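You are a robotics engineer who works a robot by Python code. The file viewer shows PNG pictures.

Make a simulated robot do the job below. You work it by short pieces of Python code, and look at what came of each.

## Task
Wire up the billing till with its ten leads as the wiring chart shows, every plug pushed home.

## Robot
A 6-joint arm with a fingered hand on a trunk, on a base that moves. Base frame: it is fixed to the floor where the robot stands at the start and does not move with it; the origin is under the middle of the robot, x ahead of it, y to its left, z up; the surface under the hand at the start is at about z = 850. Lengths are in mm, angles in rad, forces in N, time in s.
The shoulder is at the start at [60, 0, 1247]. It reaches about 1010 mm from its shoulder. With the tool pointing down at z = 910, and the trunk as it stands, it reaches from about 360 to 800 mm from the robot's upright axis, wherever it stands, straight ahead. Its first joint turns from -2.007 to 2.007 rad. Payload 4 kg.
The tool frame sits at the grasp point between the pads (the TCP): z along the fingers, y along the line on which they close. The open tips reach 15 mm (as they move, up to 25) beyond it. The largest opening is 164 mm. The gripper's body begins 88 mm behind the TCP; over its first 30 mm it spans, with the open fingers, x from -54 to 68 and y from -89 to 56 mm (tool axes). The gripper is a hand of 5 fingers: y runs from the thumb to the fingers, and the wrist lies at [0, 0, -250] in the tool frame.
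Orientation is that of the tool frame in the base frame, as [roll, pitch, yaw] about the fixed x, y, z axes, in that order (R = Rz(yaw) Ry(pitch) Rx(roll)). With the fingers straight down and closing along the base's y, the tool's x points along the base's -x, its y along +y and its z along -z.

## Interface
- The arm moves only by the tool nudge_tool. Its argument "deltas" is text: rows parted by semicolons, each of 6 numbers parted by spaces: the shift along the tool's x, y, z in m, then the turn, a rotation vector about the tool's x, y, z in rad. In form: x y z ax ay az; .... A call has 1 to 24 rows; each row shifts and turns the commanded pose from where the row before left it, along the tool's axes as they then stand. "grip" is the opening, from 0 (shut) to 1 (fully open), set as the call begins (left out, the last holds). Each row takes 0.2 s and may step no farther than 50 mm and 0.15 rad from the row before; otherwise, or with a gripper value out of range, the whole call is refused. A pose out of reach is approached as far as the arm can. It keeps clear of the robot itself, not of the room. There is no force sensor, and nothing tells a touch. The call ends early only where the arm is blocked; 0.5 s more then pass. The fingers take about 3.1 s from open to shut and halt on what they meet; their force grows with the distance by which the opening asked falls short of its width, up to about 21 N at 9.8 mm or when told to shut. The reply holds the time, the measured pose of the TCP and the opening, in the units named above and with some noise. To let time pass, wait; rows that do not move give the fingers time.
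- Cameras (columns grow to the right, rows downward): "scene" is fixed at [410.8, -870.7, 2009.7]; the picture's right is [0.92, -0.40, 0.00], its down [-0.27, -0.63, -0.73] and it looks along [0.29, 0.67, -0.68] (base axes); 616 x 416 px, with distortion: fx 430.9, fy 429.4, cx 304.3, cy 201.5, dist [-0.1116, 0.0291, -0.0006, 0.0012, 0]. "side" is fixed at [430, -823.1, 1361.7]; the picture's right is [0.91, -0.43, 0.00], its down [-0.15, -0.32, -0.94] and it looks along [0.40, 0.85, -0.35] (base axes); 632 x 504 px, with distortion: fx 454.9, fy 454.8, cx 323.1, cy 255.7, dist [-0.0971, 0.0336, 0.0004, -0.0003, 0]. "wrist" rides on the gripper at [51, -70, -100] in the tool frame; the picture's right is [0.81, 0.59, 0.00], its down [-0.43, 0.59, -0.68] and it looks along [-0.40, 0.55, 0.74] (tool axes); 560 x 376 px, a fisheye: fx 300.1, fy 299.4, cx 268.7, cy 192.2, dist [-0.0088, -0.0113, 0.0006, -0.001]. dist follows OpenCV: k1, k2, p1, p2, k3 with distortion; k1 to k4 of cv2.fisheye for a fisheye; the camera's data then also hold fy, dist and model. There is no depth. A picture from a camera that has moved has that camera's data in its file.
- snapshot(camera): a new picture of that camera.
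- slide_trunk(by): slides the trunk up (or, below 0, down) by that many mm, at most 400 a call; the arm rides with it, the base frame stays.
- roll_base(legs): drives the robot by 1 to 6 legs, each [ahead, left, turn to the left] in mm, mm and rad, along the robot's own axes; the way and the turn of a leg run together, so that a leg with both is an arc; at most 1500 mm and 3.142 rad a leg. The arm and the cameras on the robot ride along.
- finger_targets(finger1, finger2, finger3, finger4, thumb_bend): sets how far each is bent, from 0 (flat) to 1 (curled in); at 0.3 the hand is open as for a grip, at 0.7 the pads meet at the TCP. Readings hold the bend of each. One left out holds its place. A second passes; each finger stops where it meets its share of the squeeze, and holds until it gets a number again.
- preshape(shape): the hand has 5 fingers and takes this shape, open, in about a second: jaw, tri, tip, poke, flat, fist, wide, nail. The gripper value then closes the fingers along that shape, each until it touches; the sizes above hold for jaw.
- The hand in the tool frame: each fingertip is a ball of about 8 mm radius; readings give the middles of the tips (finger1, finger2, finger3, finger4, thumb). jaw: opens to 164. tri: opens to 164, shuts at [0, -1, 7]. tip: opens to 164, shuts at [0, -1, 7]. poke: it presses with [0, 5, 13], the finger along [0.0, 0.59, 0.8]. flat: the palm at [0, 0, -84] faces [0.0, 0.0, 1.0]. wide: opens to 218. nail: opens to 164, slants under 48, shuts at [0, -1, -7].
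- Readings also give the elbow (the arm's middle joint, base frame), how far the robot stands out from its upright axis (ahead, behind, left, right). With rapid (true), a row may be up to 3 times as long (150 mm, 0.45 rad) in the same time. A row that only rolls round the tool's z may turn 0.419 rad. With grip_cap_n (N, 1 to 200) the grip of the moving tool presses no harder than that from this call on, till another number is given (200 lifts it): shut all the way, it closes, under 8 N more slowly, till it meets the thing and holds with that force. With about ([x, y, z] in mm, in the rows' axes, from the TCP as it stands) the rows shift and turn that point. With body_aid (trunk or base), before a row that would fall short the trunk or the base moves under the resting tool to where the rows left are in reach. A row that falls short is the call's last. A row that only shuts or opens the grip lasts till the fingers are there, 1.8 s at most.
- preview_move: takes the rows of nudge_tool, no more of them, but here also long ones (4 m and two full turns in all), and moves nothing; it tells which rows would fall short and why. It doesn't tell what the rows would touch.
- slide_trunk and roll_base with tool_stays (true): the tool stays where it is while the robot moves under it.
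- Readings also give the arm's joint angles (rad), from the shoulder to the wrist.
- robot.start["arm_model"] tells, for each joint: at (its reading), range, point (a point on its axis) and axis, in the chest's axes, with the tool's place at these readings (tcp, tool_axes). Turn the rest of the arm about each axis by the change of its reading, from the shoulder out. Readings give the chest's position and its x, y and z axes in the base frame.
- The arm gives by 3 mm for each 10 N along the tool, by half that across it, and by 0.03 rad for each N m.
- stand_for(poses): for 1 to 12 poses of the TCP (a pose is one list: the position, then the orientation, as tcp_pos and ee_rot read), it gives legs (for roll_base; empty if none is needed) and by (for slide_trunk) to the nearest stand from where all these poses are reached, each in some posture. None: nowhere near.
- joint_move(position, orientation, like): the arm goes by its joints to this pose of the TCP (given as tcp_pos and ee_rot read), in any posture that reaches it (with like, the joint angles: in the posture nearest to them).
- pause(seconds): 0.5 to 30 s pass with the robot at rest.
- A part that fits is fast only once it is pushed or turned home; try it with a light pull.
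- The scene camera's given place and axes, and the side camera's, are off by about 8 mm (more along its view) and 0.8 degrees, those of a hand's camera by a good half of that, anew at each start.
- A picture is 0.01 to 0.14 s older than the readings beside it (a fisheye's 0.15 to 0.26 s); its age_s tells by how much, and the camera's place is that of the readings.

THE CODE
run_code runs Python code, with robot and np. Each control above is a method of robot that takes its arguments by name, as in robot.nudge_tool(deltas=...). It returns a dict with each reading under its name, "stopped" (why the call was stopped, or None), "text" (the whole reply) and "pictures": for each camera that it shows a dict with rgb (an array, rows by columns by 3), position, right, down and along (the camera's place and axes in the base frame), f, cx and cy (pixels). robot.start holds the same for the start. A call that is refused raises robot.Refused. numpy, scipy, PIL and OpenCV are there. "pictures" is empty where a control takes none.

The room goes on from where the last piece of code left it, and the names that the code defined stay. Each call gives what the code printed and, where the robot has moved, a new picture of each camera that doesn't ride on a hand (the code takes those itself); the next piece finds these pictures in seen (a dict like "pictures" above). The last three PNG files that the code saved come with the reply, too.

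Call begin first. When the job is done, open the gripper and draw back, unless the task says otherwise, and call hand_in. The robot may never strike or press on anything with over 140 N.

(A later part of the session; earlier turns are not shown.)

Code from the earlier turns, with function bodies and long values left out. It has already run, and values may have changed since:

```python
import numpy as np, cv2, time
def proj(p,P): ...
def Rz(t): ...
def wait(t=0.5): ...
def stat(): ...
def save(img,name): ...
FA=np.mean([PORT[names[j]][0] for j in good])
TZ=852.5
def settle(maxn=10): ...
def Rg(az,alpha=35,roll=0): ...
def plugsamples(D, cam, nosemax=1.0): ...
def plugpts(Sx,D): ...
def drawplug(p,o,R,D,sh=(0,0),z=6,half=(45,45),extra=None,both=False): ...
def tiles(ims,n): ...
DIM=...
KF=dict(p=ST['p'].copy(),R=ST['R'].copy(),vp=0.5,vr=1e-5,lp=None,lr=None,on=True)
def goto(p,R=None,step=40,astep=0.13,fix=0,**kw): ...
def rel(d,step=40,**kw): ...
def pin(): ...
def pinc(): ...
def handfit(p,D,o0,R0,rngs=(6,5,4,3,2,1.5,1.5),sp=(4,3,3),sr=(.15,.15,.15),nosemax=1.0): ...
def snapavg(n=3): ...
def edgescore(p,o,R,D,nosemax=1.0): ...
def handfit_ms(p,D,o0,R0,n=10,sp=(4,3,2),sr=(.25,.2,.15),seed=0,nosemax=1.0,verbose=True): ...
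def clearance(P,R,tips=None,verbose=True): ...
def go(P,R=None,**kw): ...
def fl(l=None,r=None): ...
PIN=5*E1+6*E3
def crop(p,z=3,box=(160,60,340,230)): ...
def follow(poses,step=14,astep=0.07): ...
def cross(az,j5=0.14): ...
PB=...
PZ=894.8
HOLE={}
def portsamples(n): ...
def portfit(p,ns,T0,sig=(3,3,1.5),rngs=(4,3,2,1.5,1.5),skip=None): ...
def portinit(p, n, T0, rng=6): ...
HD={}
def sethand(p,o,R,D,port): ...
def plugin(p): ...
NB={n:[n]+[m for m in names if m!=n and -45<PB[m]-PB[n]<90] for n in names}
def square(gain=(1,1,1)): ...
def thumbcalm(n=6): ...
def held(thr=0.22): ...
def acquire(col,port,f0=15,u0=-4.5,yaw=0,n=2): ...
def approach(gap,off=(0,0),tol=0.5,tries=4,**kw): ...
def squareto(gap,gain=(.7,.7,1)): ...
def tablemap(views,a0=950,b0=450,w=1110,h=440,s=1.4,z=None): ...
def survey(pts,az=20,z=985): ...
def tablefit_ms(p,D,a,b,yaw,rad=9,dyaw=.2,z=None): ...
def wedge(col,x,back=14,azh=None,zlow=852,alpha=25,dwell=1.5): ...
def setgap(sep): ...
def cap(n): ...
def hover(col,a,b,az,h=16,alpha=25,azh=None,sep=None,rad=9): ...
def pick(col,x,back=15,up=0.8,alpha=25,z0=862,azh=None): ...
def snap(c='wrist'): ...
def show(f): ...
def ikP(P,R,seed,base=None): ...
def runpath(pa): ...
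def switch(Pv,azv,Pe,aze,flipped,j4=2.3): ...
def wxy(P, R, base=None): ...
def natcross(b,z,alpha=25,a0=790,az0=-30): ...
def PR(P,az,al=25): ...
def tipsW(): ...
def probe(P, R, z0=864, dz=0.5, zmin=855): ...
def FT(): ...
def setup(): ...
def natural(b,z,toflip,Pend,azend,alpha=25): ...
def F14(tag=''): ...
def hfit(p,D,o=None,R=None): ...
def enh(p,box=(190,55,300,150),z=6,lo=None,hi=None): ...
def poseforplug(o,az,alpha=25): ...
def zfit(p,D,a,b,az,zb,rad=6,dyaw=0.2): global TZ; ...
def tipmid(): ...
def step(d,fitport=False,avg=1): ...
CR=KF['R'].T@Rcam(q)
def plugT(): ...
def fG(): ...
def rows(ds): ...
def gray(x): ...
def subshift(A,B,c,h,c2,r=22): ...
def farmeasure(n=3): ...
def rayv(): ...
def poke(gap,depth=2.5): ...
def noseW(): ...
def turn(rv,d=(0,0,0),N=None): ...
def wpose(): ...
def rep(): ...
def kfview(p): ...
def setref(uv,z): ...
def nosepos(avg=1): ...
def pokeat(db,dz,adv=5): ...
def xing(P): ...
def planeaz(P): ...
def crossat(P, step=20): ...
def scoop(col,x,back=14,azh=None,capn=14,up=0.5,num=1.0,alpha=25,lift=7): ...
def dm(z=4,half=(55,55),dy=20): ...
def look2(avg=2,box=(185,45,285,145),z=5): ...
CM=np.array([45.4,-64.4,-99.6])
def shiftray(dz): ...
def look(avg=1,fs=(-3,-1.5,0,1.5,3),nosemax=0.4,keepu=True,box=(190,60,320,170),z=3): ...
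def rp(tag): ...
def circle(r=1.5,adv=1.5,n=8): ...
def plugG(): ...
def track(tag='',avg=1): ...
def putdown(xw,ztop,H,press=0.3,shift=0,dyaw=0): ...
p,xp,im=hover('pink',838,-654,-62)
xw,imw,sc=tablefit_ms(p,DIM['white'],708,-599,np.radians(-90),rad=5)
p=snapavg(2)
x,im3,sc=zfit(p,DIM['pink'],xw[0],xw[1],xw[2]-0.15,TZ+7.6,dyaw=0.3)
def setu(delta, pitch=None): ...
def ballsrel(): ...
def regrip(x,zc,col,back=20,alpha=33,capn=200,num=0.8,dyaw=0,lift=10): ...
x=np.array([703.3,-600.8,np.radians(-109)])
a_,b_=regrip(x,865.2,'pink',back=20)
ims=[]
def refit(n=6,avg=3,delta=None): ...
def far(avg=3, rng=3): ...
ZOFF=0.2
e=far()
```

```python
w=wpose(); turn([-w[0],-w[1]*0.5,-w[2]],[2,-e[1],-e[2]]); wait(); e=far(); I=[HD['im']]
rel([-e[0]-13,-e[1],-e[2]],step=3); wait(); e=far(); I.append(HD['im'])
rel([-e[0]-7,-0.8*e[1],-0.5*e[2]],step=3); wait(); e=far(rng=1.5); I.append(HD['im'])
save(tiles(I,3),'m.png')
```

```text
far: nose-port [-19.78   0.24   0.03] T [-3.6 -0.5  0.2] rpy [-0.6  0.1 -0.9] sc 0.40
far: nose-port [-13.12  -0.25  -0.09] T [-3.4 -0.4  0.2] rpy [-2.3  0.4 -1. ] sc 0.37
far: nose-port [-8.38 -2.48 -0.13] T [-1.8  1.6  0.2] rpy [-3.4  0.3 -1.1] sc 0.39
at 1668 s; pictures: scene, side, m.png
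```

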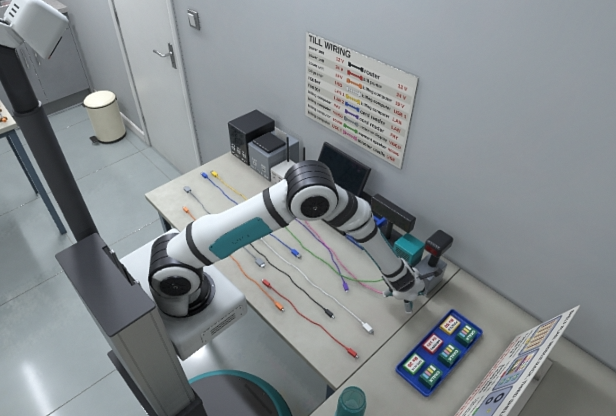

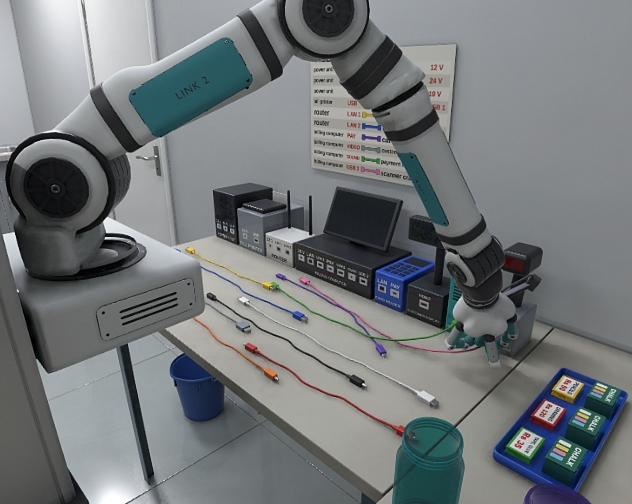

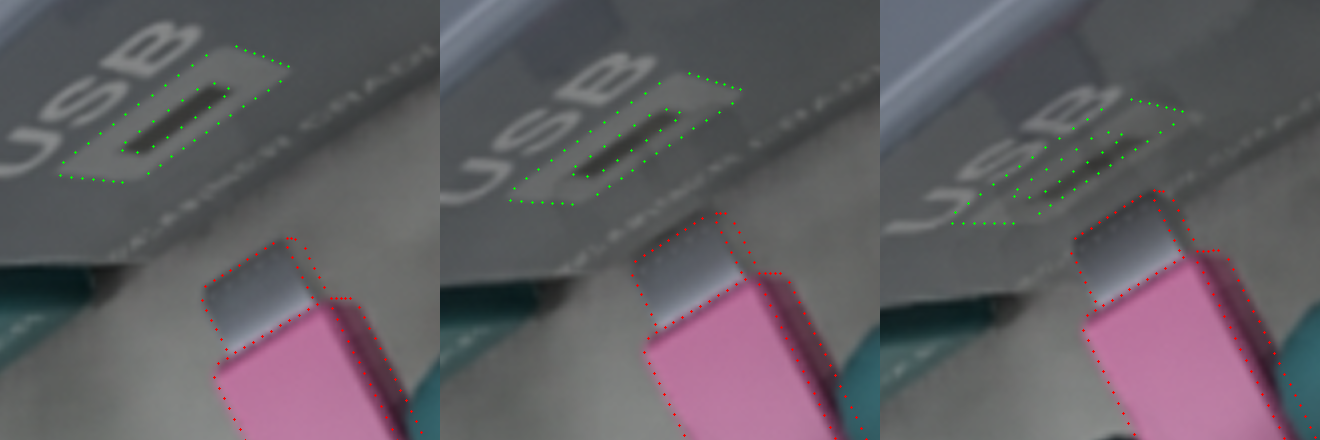

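```python
from scipy.ndimage import map_coordinates
def holepts(port):
    w,h=HOLE[port]
    if h is None:
        r=w/2; th=np.linspace(0,2*np.pi,16,endpoint=False)
        ins=np.array([[0,k*r*np.cos(t),k*r*np.sin(t)] for k in (0.3,0.6,0.85) for t in th])
        out=np.array([[0,(r+k)*np.cos(t),(r+k*1.6)*np.sin(t)] for k in (0.7,1.4,2.1) for t in th])
    else:
        ins=np.array([[0,y,z] for y in np.linspace(-w/2+0.4,w/2-0.4,17) for z in np.linspace(-h/2+0.6,h/2-0.6,5)])
        out=[[0,y,s*(h/2+k)] for y in np.linspace(-w/2,w/2,9) for s in (-1,1) for k in (1.8,3)]
        out+=[[0,s*(w/2+k),z] for z in np.linspace(-h/2+0.5,h/2-0.5,5) for s in (-1,1) for k in (0.6,1.2,1.8)]
        out=np.array(out)
    C=np.array([FA,PB[port],PZ]); return C+ins,C+out
def holefit(p,port,T0,rng=2.5,verbose=False):
    g=np.log(cv2.cvtColor(p['rgb'].astype(np.float32),cv2.COLOR_RGB2GRAY)+8)
    ins,out=holepts(port); X=np.vstack([ins,out]); n=len(ins)
    def sc(T):
        uv=proj(p,X+T); v=map_coordinates(g,[uv[:,1],uv[:,0]],order=1,mode='nearest'); return v[n:].mean()-v[:n].mean()
    T=np.array(T0,float)
    for r,st in ((rng,0.3),(0.4,0.08)):
        gs=np.arange(-r,r+1e-6,st); S=np.array([[sc(T+[a,b,0]) for b in gs] for a in gs]); i,j=np.unravel_index(S.argmax(),S.shape); T=T+[gs[i],gs[j],0]
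    return T,S.max()
def far(avg=3,rng=3,wide=False):
    look(avg,fs=(0,),nosemax=1.0); ims.pop(); p=kfview(HD['p']); o,R=plugin(p); N=o+R[:,0]*HD['D'][3]
    T0=np.r_[HD['T'][:2],ZOFF]
    T,s=holefit(p,HD['port'],T0,rng)
    T2=portfit(p,NB[HD['port']],T,sig=(0.6,0.6,0.03),rngs=(2,1.5,1.5)); T2=np.array(T2[0] if isinstance(T2,tuple) else T2)
    d=T2-T
    if np.abs(d[:2]).max()<0.8: T=np.r_[(T[:2]+T2[:2])/2,ZOFF]
    HD['T']=T
    e=N-(np.array([FA,PB[HD['port']],PZ])+T); HD.update(err=e,N=N,pk=p)
    X=portsamples(HD['port'])[:,:3]+T; c=(proj(p,N)[0]+proj(p,X.mean(0))[0])/2
    im=cv2.resize(p['rgb'],None,fx=4,fy=4,interpolation=cv2.INTER_CUBIC); im=np.clip(im.astype(np.float32)*1.3,0,255).astype(np.uint8)
    for u,v in proj(p,X)*4+1.5: cv2.circle(im,(int(u),int(v)),1,(0,255,0),-1)
    Sx=plugsamples(HD['D'],R.T@(p['position']-o),1.0)
    for u,v in proj(p,o+plugpts(Sx,HD['D'])@R.T)*4+1.5: cv2.circle(im,(int(u),int(v)),1,(255,0,0),-1)
    x0=int(max(c[0]*4-190,0)); y0=int(max(c[1]*4-170,0)); HD['im']=im[y0:y0+380,x0:x0+380]
    print('far: nose-port',e.round(2),'T',T.round(1),'hole %.2f edge-hole'%s,d[:2].round(1),'rpy',wpose(),'sc %.2f'%HD['score'])
    return e
HD['T']=np.array([-3.4,-0.4,0.2]); e=far(); save(HD['im'],'m.png')
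```

```text
far: nose-port [-6.66 -0.21 -0.1 ] T [-3.6 -0.7  0.2] hole 0.24 edge-hole [ 0.1 -0.1] rpy [-4.3  0.1 -0.9] sc 0.42
at 1669 s; pictures: scene, side, m.png
```

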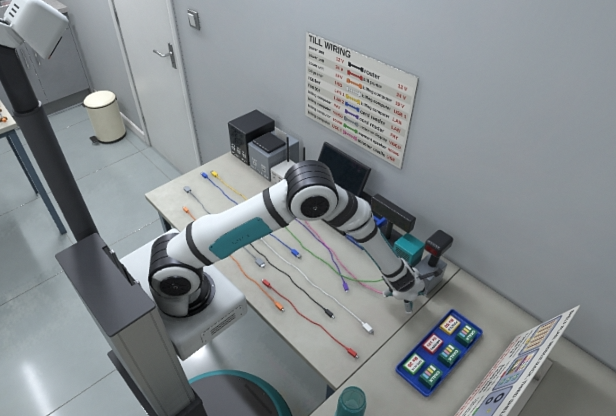

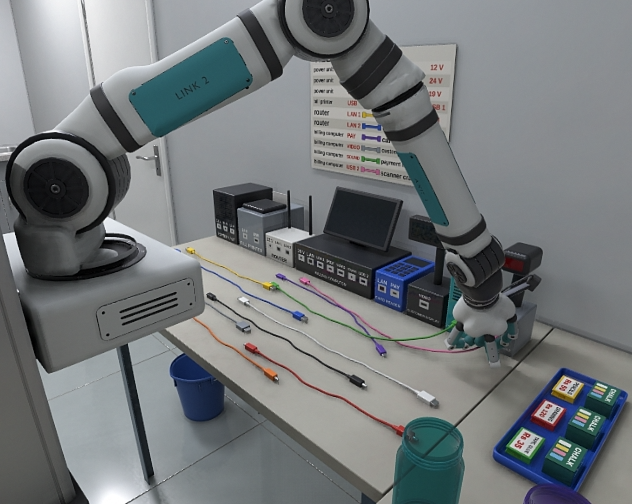

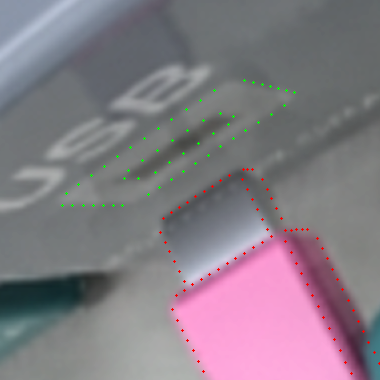

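```python
KF['on']=False
PS={}
def pstart(e): PS.update(f0=fG()[0][0],cum=e[0]); ims.clear()
def pstep(d,box=(180,45,290,155),z=3,wig=0):
    if wig: circle(wig,d[0]); 
    else: rel(d,step=1.5 if d[0]<3 else 2.5)
    PS['cum']+=d[0]; wait(); g=look(box=box,z=z); b=PS['f0']-g[0][0]; PS['b']=b; PS['dep']=PS['cum']-1.55*b
    print('cmd %.1f back %.2f depth~%.2f'%(PS['cum'],b,PS['dep']),g[0][1:],g[1],'sc %.2f'%HD['score']); return b
pstart(e)
pstep([-e[0]-0.5,-e[1],-e[2]])
for k in range(3):
    if pstep([1.5,0,0])>2.2: break
save(tiles(ims,4),'e.png')
```

```text
cmd -0.5 back 0.05 depth~-0.58 [ 0.46 -3.27] [-6.9  8.2 -3.8] sc 0.42
cmd 1.0 back 0.22 depth~0.66 [ 0.44 -3.24] [-6.9  8.2 -3.6] sc 0.43
cmd 2.5 back 0.96 depth~1.01 [ 0.36 -3.11] [-7.6  8.4 -4.3] sc 0.44
cmd 4.0 back 1.48 depth~1.71 [ 0.19 -3.01] [-7.3  8.2 -4.3] sc 0.43
at 1674 s; pictures: scene, side, e.png
```

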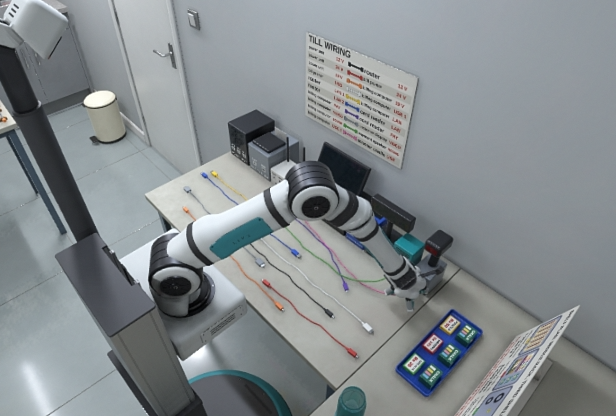

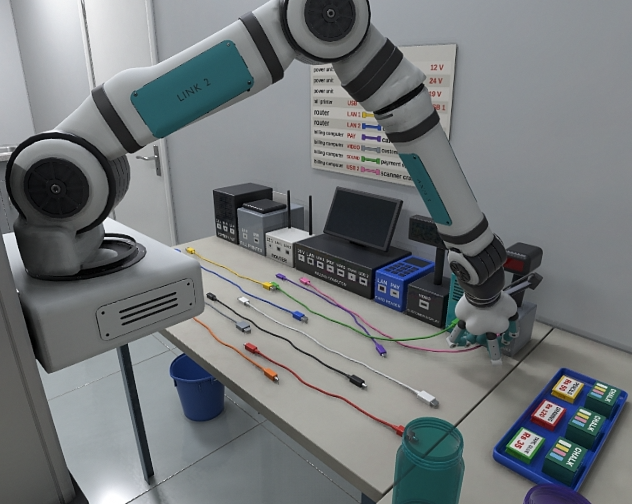

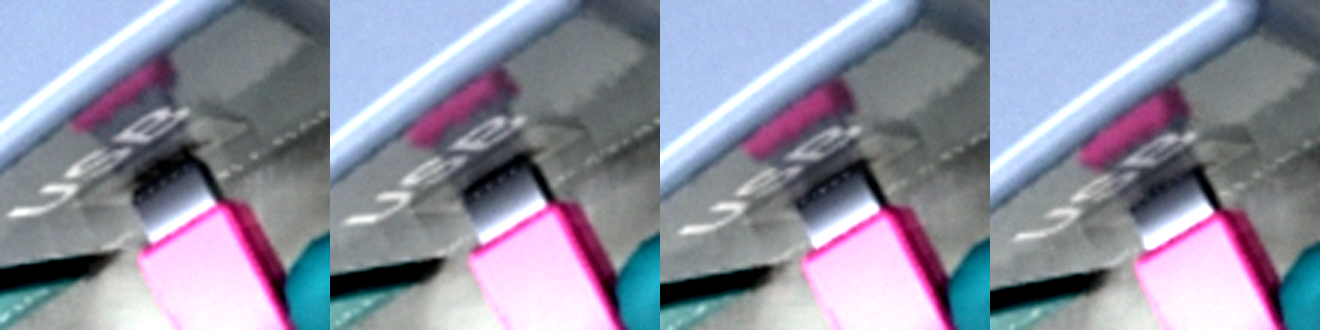

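```python
ims.clear()
for k in range(10):
    b=pstep([1.5,0,-0.15],box=(180,55,290,165))
    if b>6.5: break
F14(); save(tiles(ims,5),'e.png')
```

```text
cmd 5.5 back 2.34 depth~1.87 [ 0.61 -2.93] [-7.8  8.2 -3.9] sc 0.40
cmd 7.0 back 3.34 depth~1.82 [ 0.7  -2.79] [-7.5  8.  -3.4] sc 0.42
cmd 8.5 back 3.95 depth~2.38 [ 0.97 -2.73] [-7.5  7.7 -3.1] sc 0.42
cmd 10.0 back 5.53 depth~1.43 [ 0.51 -2.44] [-8.1  7.4 -4.8] sc 0.41
cmd 11.5 back 6.92 depth~0.77 [ 0.67 -2.26] [-8.3  7.  -5.5] sc 0.41
 t1679.7 [-13.1   0.5   4.8] [13.4  2.8  4.4] 0.68 0.69
at 1680 s; pictures: scene, side, e.png
```

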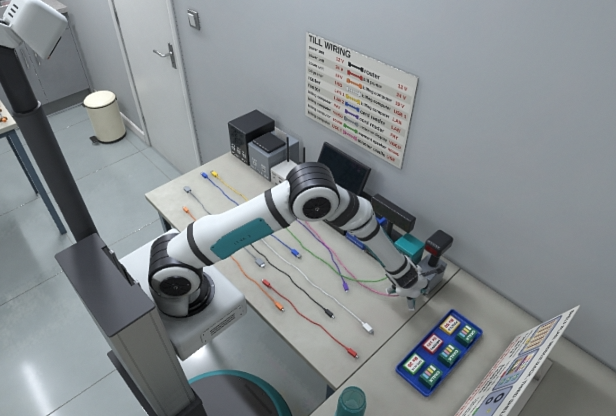

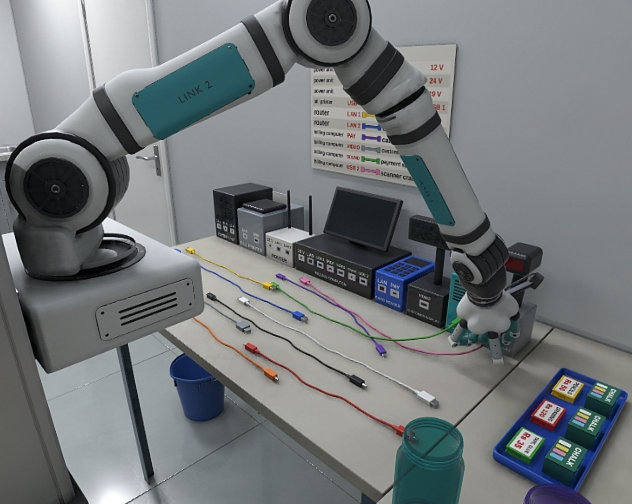

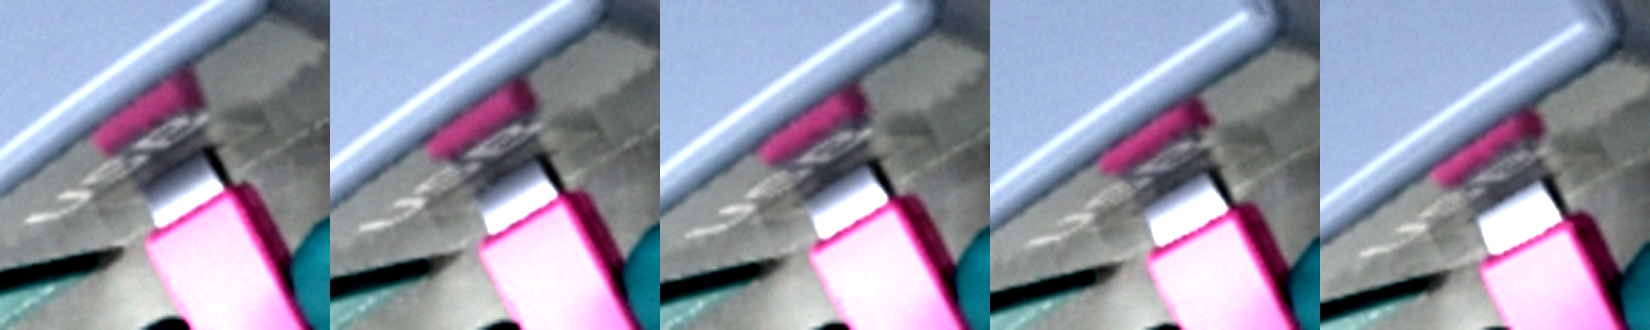

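```python
ims.clear()
for k in range(7):
    b=pstep([-1.8,0,0.1],box=(180,55,290,165)); F14('    ')
    if PS['cum']<-0.5: break
save(tiles(ims,4),'e.png')
```

```text
cmd 9.7 back 6.13 depth~0.20 [ 0.54 -2.35] [-8.5  7.1 -5.9] sc 0.42
     t1680.8 [-14.6   1.2   5.4] [13.4  2.8  4.4] 0.68 0.69
cmd 7.9 back 4.48 depth~0.96 [ 0.45 -2.57] [-8.7  6.9 -6.2] sc 0.42
     t1682.0 [-13.8  -0.6   5.5] [14.1  2.3  5.4] 0.68 0.68
cmd 6.1 back 3.72 depth~0.33 [ 0.73 -2.71] [-8.7  6.8 -6.3] sc 0.43
     t1682.9 [-13.8  -0.6   5.5] [13.2  1.3  6. ] 0.67 0.68
cmd 4.3 back 2.29 depth~0.75 [ 0.87 -2.92] [-8.4  6.7 -5.5] sc 0.41
     t1684.1 [-13.6  -2.    5.9] [14.  -0.9  6.2] 0.67 0.68
cmd 2.5 back 1.04 depth~0.89 [ 0.43 -3.02] [-8.1  6.8 -6.4] sc 0.41
     t1685.2 [-14.2  -3.1   6.6] [13.7 -0.6  6.6] 0.67 0.67
cmd 0.7 back 1.35 depth~-1.39 [ 0.41 -2.98] [-8.   6.9 -6. ] sc 0.41
     t1686.3 [-14.2  -3.1   6.6] [13.7 -0.6  6.6] 0.67 0.67
cmd -1.1 back 1.45 depth~-3.35 [ 0.8  -3.01] [-7.7  6.5 -5.1] sc 0.38
     t1687.7 [-14.2  -3.1   6.6] [13.7 -0.6  6.6] 0.67 0.67
at 1688 s; pictures: scene, side, e.png
```

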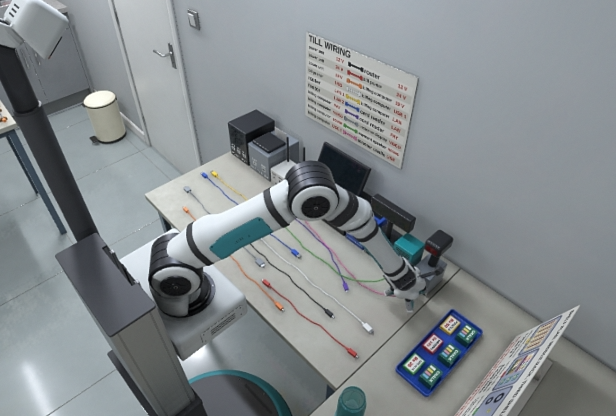

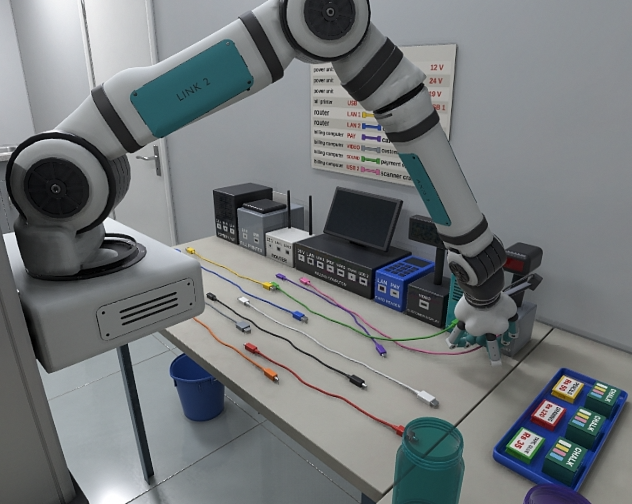

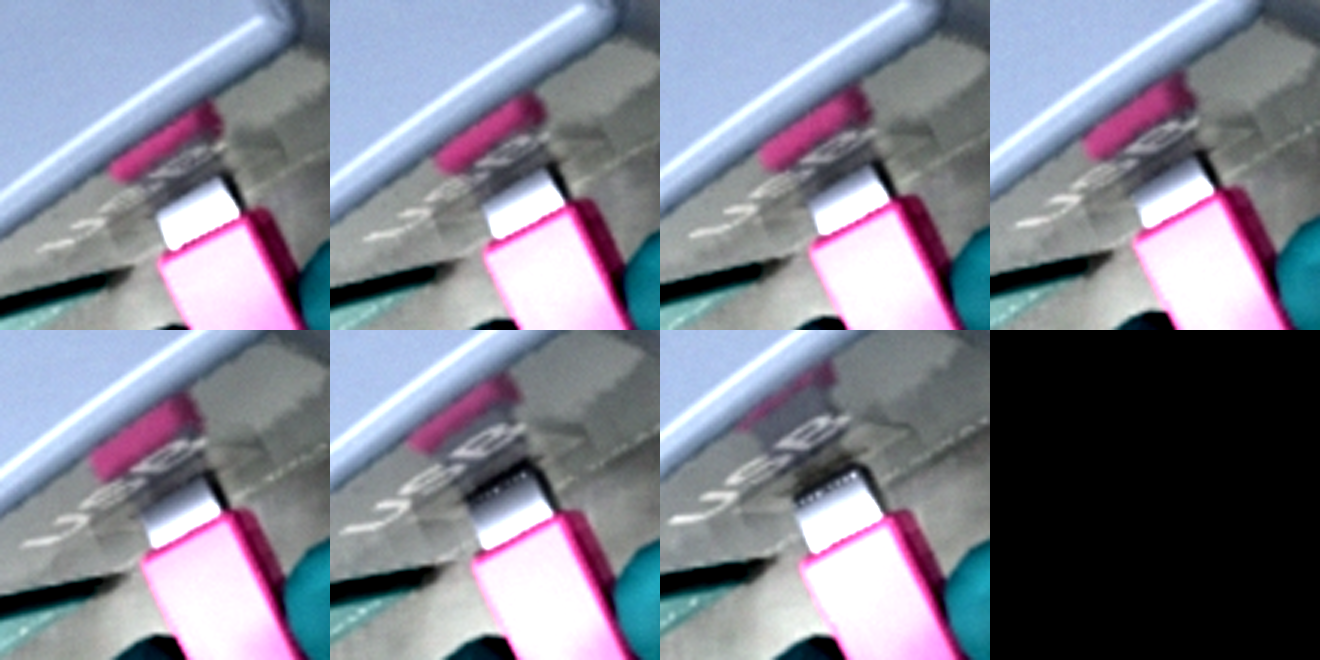

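```python
rel([-11,0,0],step=3); rel([3,0,0],step=2); wait(); refit(); e=far(); w=wpose()
turn([0,0,-w[2]],[2,-e[1],-e[2]]); wait(); e=far()
pstart(e); pstep([-e[0]-0.5,-e[1],-e[2]]); pstep([3,0,0]); pstep([3,0,0])
for rv in ([5,0,0],[4,0,0],[-9,0,0],[-5,0,0],[5,0,0]):
    turn(rv); wait(); print(rv,end=' '); b=pstep([0.01,0,0])
    if PS['dep']>3.2: break
save(tiles(ims,4),'e.png')
```

```text
refit (array([16.36,  0.04, -1.  ]), array([-7.7,  8.1, -4.7])) balls [-18.6  -0.9  -3.7] score 0.43
balls rel plug [-19.   -2.2  -1.3] shifted 0.0
far: nose-port [-10.7    0.37  -0.54] T [-3.5 -0.6  0.2] hole 0.30 edge-hole [ 0.1 -0.2] rpy [-4.2 -0.  -1.7] sc 0.34
far: nose-port [-8.62 -0.23 -0.03] T [-3.6 -0.3  0.2] hole 0.24 edge-hole [ 0.1 -0. ] rpy [-3.6  0.2  0.1] sc 0.34
cmd -0.5 back -0.18 depth~-0.22 [ 1.37 -3.63] [-5.7  7.7 -4.5] sc 0.37
cmd 2.5 back 2.04 depth~-0.66 [ 1.62 -3.33] [-5.3  7.4 -4.5] sc 0.38
cmd 5.5 back 4.25 depth~-1.09 [ 1.46 -3.02] [-4.9  7.2 -3.6] sc 0.33
[5, 0, 0] cmd 5.5 back 4.68 depth~-1.74 [ 1.97 -3.  ] [-4.9  7.  -2. ] sc 0.39
[4, 0, 0] cmd 5.5 back 5.05 depth~-2.31 [ 1.95 -2.95] [-5.8  6.6 -1.6] sc 0.40
[-9, 0, 0] cmd 5.5 back 5.29 depth~-2.67 [ 1.08 -2.83] [-6.1  6.2 -3.6] sc 0.34
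[-5, 0, 0] cmd 5.5 back 5.28 depth~-2.64 [ 0.95 -2.82] [-6.8  6.2 -3. ] sc 0.33
[5, 0, 0] cmd 5.5 back 5.26 depth~-2.60 [ 0.71 -2.79] [-7.   5.5 -4.6] sc 0.37
at 1711 s; pictures: scene, side, e.png
```

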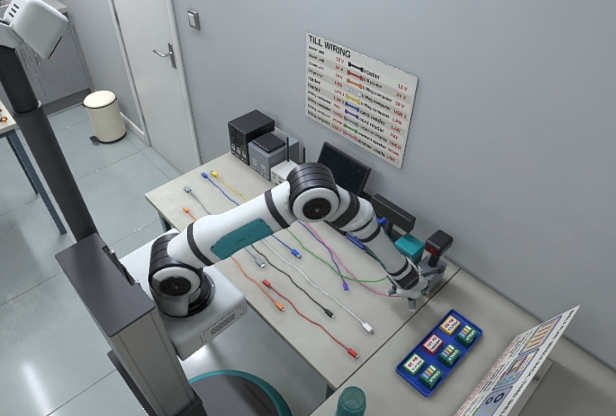

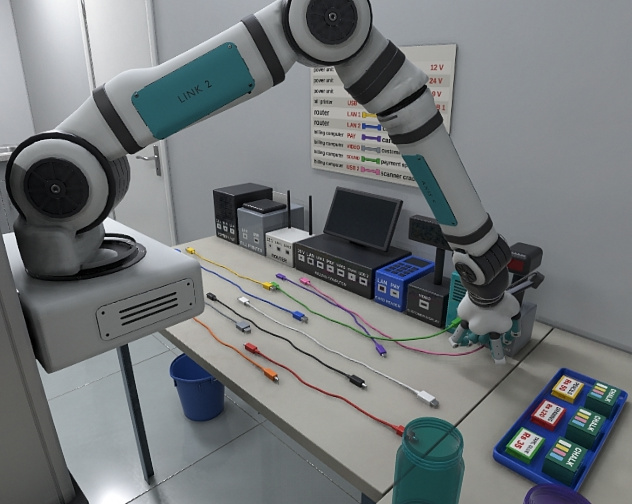

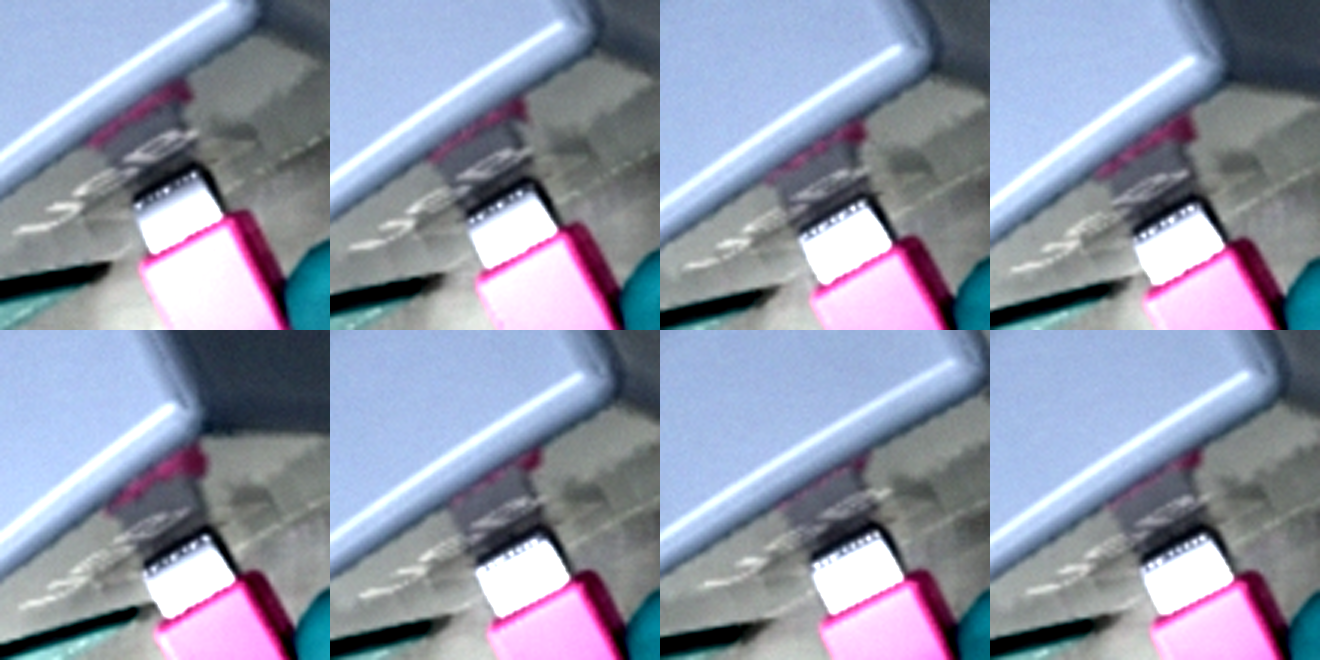

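```python
rel([-18,0,0],step=3); rel([3,0,0],step=2); wait()
p=snapavg(4); o0,R0=plugin(p)
o,R=handfit_ms(p,HD['D'],o0,R0,n=10,sp=(3,3,4),sr=(0.12,0.2,0.12))[:2]; sethand(p,o,R,HD['D'],'scUSB'); print(fG(),ballsrel(),wpose()); F14()
save(drawplug(p,o,R,HD['D'],z=5,half=(50,50)),'m.png')
```

```text
0.46 front centre rel pinch (f,l,u) [14.49  0.51  1.4 ] roll,pitch(down+),yaw [-1.63  1.42 -6.45]
0.46 front centre rel pinch (f,l,u) [14.51  0.47  1.53] roll,pitch(down+),yaw [-1.55  1.13 -6.53]
0.46 front centre rel pinch (f,l,u) [14.5   0.51  1.41] roll,pitch(down+),yaw [-1.58  1.37 -6.44]
(array([13.6 , -0.41,  0.32]), array([-1.8,  1.5, -6.4])) [-16.8  -0.8  -2.1] [ 1.  -6.4 -1.9]
 t1715.5 [-14.4  -2.7   5.8] [13.3 -0.4  5.8] 0.67 0.68
at 1716 s; pictures: scene, side, m.png
```

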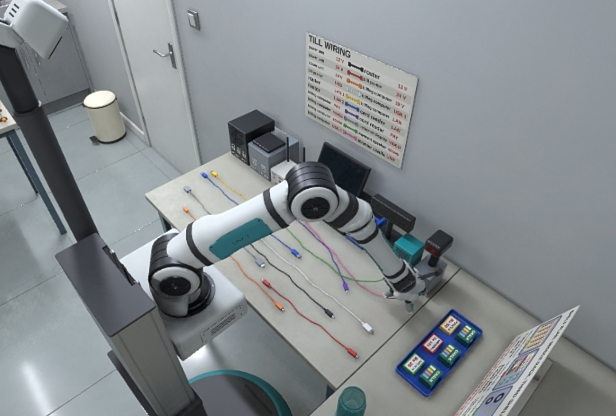

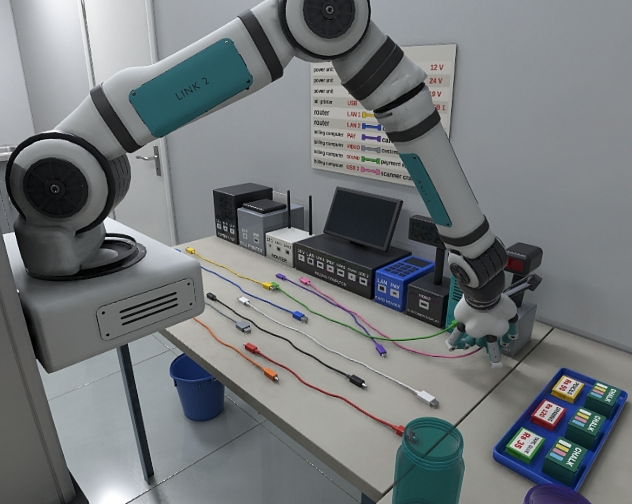

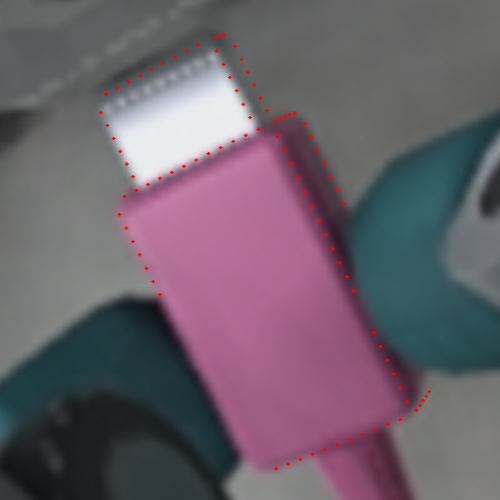

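```python
def freefit(bias=-1.7,n=6,avg=3):
    p=snapavg(avg); o0,R0=plugin(p)
    o,R=handfit_ms(p,HD['D'],o0,R0,n=n,sp=(3,3,4),sr=(0.12,0.2,0.12),verbose=False)[:2]; sethand(p,o,R,HD['D'],HD['port']); HD.update(p=p,o=o,R=R)
    print('free',fG(),'balls',ballsrel(),'world',wpose(),'sc %.2f'%edgescore(p,o,R,HD['D'])); shiftray(bias)
def look(avg=1,fs=(-3,-1.5,0,1.5,3),nosemax=0.4,box=(190,60,320,170),z=3):
    # track only the slide in the picture and the yaw; depth, roll and pitch stay
    p=snapavg(avg) if avg>1 else snap(); o0,R0=plugin(p); best=None
    for df in fs:
        o,R=handfit(p,HD['D'],o0+R0[:,0]*df,R0,rngs=(3,2,1.5,1.5),sp=(2,1.5,0.02),sr=(0.002,0.002,0.06),nosemax=nosemax)[:2]
        sc=edgescore(p,o,R,HD['D'])
        if best is None or sc>best[0]: best=(sc,o,R)
    sc,o,R=best; sethand(p,o,R,HD['D'],HD['port']); HD.update(p=p,o=o,R=R,score=sc)
    ims.append(enh(p,box=box,z=z)); return fG()
def enter(offs=(0,-1.0,1.0,-2,2),g0=4.0):
    e=HD['err'].copy(); r=HD['pk']['position']-HD['N']; r/=r[2]; cur=0
    pstart(e); first=True
    for t in offs:
        d=t-cur; cur=t
        if first: pstep([-e[0]-0.8,-e[1]+r[1]*d,-e[2]+d]); first=False
        else:
            rel([-g0-PS['cum'],r[1]*d,d],step=2); PS['cum']=-g0; pstep([g0-0.8,0,0])
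        PS['f0']=fG()[0][0]+max(PS['b'],0)*(PS['b']>0.35)
        b=pstep([2.2,0,0]); print('  offset',t,'-> back %.2f'%b)
        if b<0.6: return t
    return None
rel([-5,0,0],step=3)
turn([-1,5.5,1.9]); wait(); freefit(); e=far()
rel([3,-e[1],-e[2]],step=2); wait(); e=far(); save(HD['im'],'m.png')
t=enter(); save(tiles(ims,4),'e.png')
```

```text
free (array([13.8 , -0.85,  1.39]), array([-1.9, -0.6, -7.5])) balls [-17.1  -0.7  -2.5] world [-0.1 -3.  -1.1] sc 0.49
far: nose-port [-16.67  -1.82   4.11] T [-4.7 -0.6  0.2] hole 0.17 edge-hole [0.1 0. ] rpy [-0.1 -3.  -1.1] sc 0.44
far: nose-port [-13.46   0.5    0.  ] T [-4.8 -1.1  0.2] hole 0.12 edge-hole [ 0.2 -0. ] rpy [-0.1 -3.  -1.2] sc 0.44
cmd -0.8 back 0.06 depth~-0.89 [-0.15 -0.33] [-1.9 -0.6 -7.6] sc 0.45
cmd 1.4 back 0.47 depth~0.67 [-0.17 -0.33] [-1.9 -0.6 -7. ] sc 0.47
  offset 0 -> back 0.47
at 1726 s; pictures: scene, side, m.png, e.png
```

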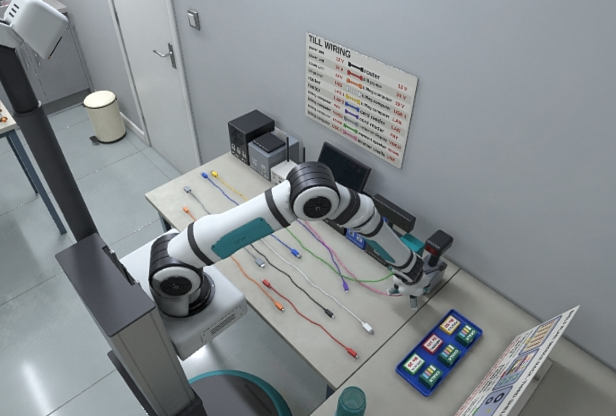

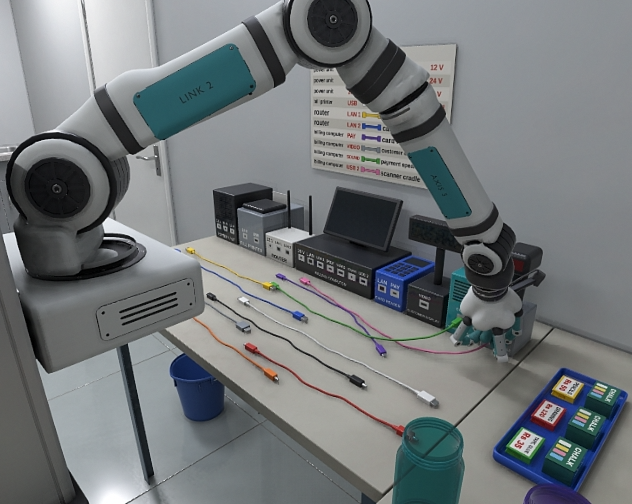

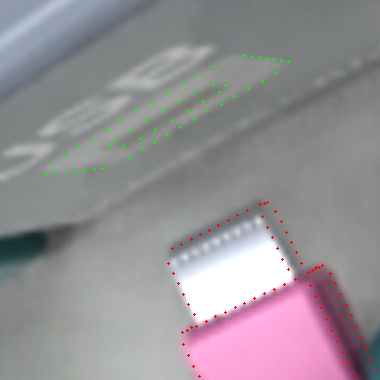

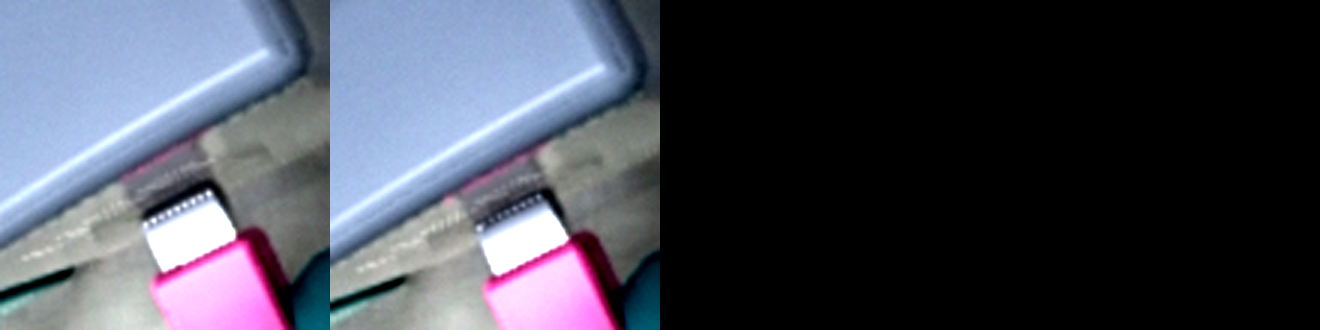

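```python
ims.clear()
pstep([2.2,0,0.5]); pstep([1,0,1.0])
for r_ in (1.2,2.0,2.8):
    pstep([0.7,0,0],wig=r_)
    if PS['dep']>3.3: break
for rv in ([5,0,0],[-10,0,0],[5,0,0]):
    if PS['dep']>3.3: break
    turn(rv); wait(); print(rv,end=' '); b=pstep([0.01,0,0])
save(tiles(ims,4),'e.png'); F14()
```

```text
cmd 3.6 back 1.71 depth~0.95 [ 0.05 -0.35] [-1.9 -0.6 -7.9] sc 0.38
cmd 4.6 back 1.57 depth~2.17 [-0.04 -0.34] [-1.9 -0.6 -7.6] sc 0.40
cmd 5.3 back 1.94 depth~2.29 [-0.36 -0.34] [-1.9 -0.6 -9.1] sc 0.38
cmd 6.0 back 2.29 depth~2.45 [-0.02 -0.35] [-1.9 -0.6 -9.6] sc 0.34
cmd 6.7 back 2.27 depth~3.18 [-0.03 -0.35] [ -1.9  -0.7 -10.3] sc 0.37
[5, 0, 0] cmd 6.7 back 2.25 depth~3.22 [ 0.56 -0.37] [ -1.9  -0.6 -10.2] sc 0.34
[-10, 0, 0] cmd 6.7 back 2.04 depth~3.56 [ 0.35 -0.36] [-1.9 -0.6 -8.2] sc 0.36
 t1741.6 [-15.   -1.7   5.8] [12.9  1.9  5.2] 0.67 0.69
at 1742 s; pictures: scene, side, e.png
```

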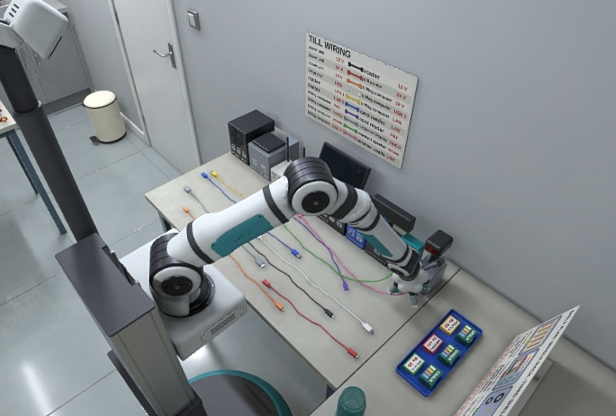

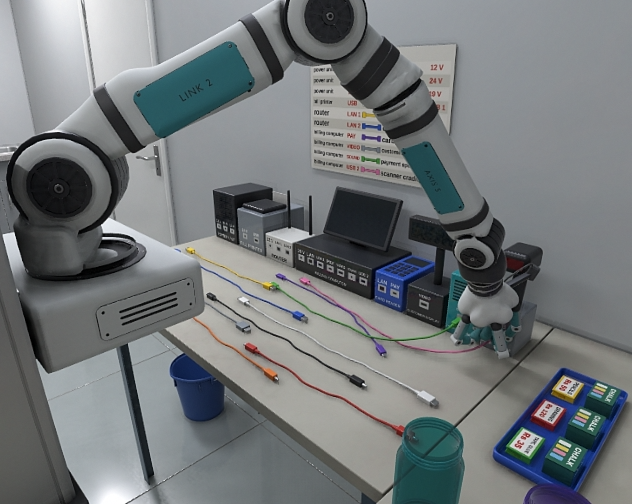

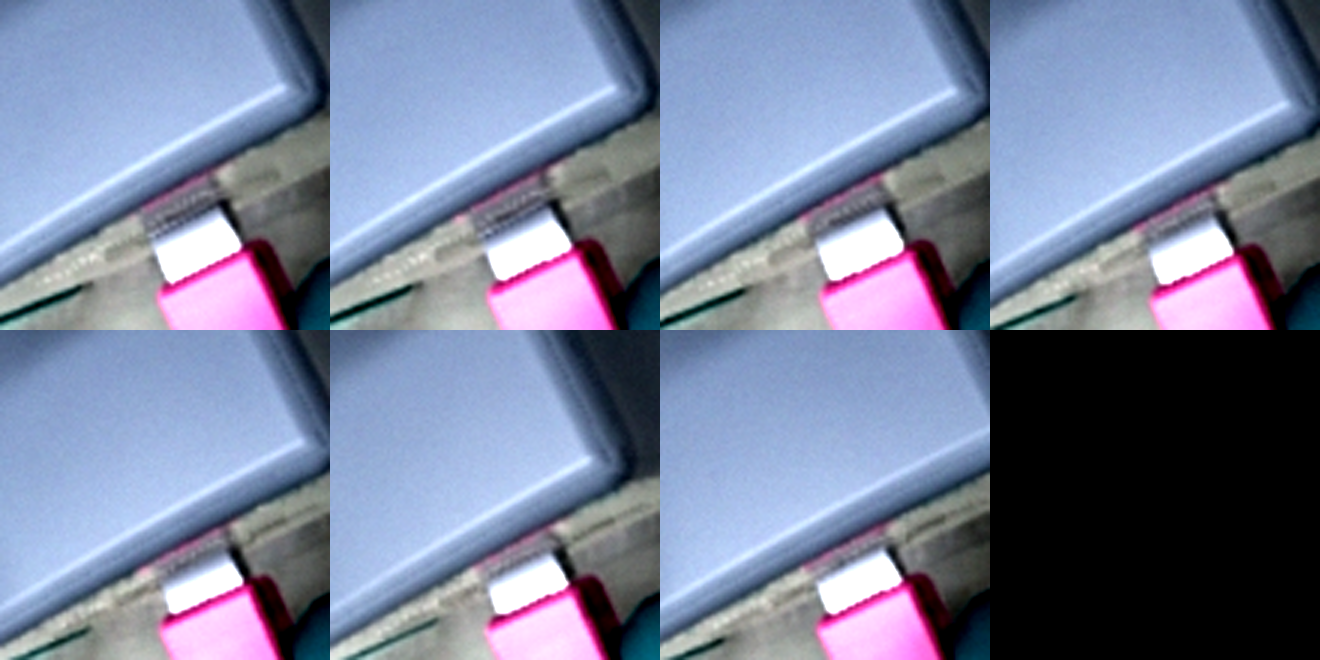

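```python
ims.clear()
turn([4,0,0],[0,-1.0,0]); wait(); pstep([0.01,0,0]); print(wpose())
for k in range(8):
    b=pstep([1.3,0,0],wig=2.3,box=(190,70,300,180)); print('    ',wpose())
    if b>4.5: break
save(tiles(ims,5),'e.png'); F14()
```

```text
cmd 6.7 back 1.73 depth~4.05 [ 1.31 -0.39] [-1.9 -0.5 -6.5] sc 0.45
[-1.2 -2.9 -0.1]
cmd 8.0 back 2.60 depth~4.00 [ 1.54 -0.4 ] [-1.9 -0.5 -5.6] sc 0.36
     [-1.3 -2.9  0.8]
cmd 9.3 back 3.59 depth~3.77 [ 1.38 -0.4 ] [-1.9 -0.5 -6.6] sc 0.36
     [-1.2 -2.9 -0.2]
cmd 10.6 back 4.14 depth~4.21 [ 1.66 -0.41] [-1.9 -0.5 -6.8] sc 0.32
     [-1.2 -2.9 -0.4]
cmd 11.9 back 4.43 depth~5.06 [ 1.71 -0.42] [-1.9 -0.5 -5.6] sc 0.34
     [-1.3 -2.9  0.8]
cmd 13.2 back 4.64 depth~6.04 [ 1.9  -0.42] [-1.9 -0.5 -6.3] sc 0.31
     [-1.2 -2.9  0.1]
 t1758.0 [-14.5   0.2   6.5] [12.9  2.   5.8] 0.67 0.69
at 1758 s; pictures: scene, side, e.png
```

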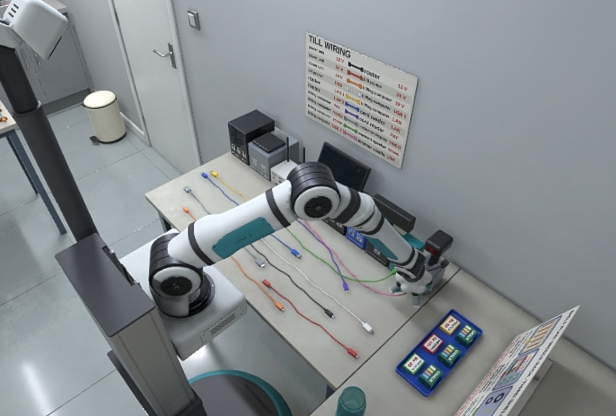

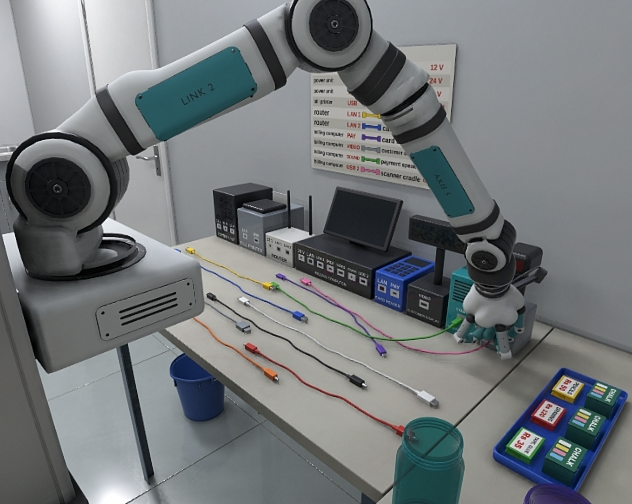

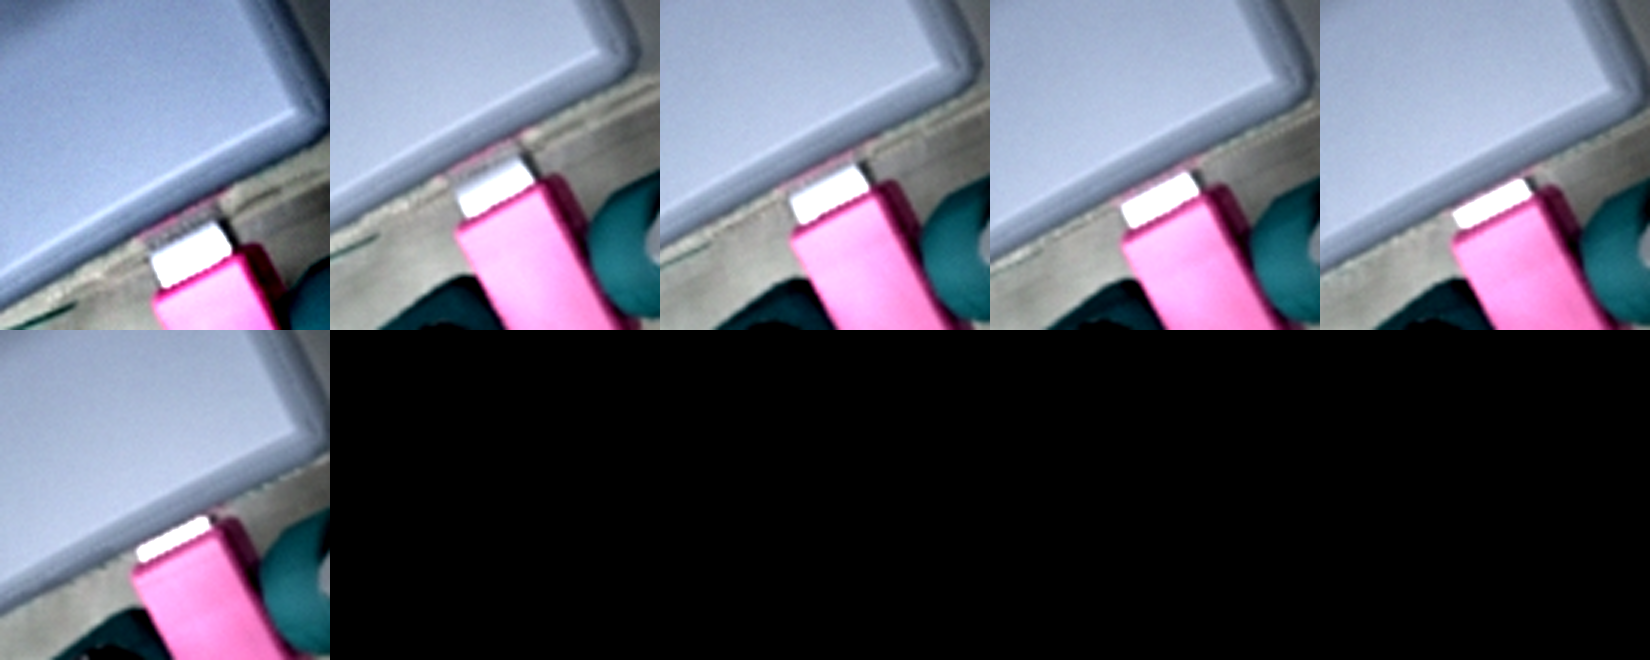

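```python
ims.clear(); print(clearance(pinc()+[4,0,0],KF['R']))
last=PS['dep']; n=0
for k in range(6):
    b=pstep([1.3,0,0],wig=1.6,box=(190,75,300,185)); print('    ',ballsrel())
    n=n+1 if PS['dep']-last<0.35 else 0; last=PS['dep']
    if b>7 or n>=2: break
save(tiles(ims,5),'e.png'); F14()
```

```text
clear [(3.1, 'sc', 'f1'), (7.6, 'schead', 'cam'), (15.2, 'spk', 'f4')] table f1,f2,f3,f4,th,cam [ 32.2  38.8  40.3  32.6  55.6 157.2]
3.1
cmd 14.5 back 5.04 depth~6.72 [ 1.11 -0.4 ] [-1.9 -0.6 -8.5] sc 0.27
     [-14.7  -2.4  -2.2]
cmd 15.8 back 5.71 depth~6.98 [ 1.62 -0.42] [-1.9 -0.5 -8.2] sc 0.26
     [-14.   -2.7  -2.2]
cmd 17.1 back 6.17 depth~7.57 [ 1.61 -0.42] [-1.9 -0.6 -8.7] sc 0.23
     [-13.3  -2.7  -2.4]
cmd 18.4 back 8.35 depth~5.49 [ 2.14 -0.45] [-1.9 -0.6 -9. ] sc 0.19
     [-12.8  -2.9  -1.8]
 t1769.1 [-15.2   1.6   5.7] [12.8  4.4  3.8] 0.67 0.7
at 1769 s; pictures: scene, side, e.png
```

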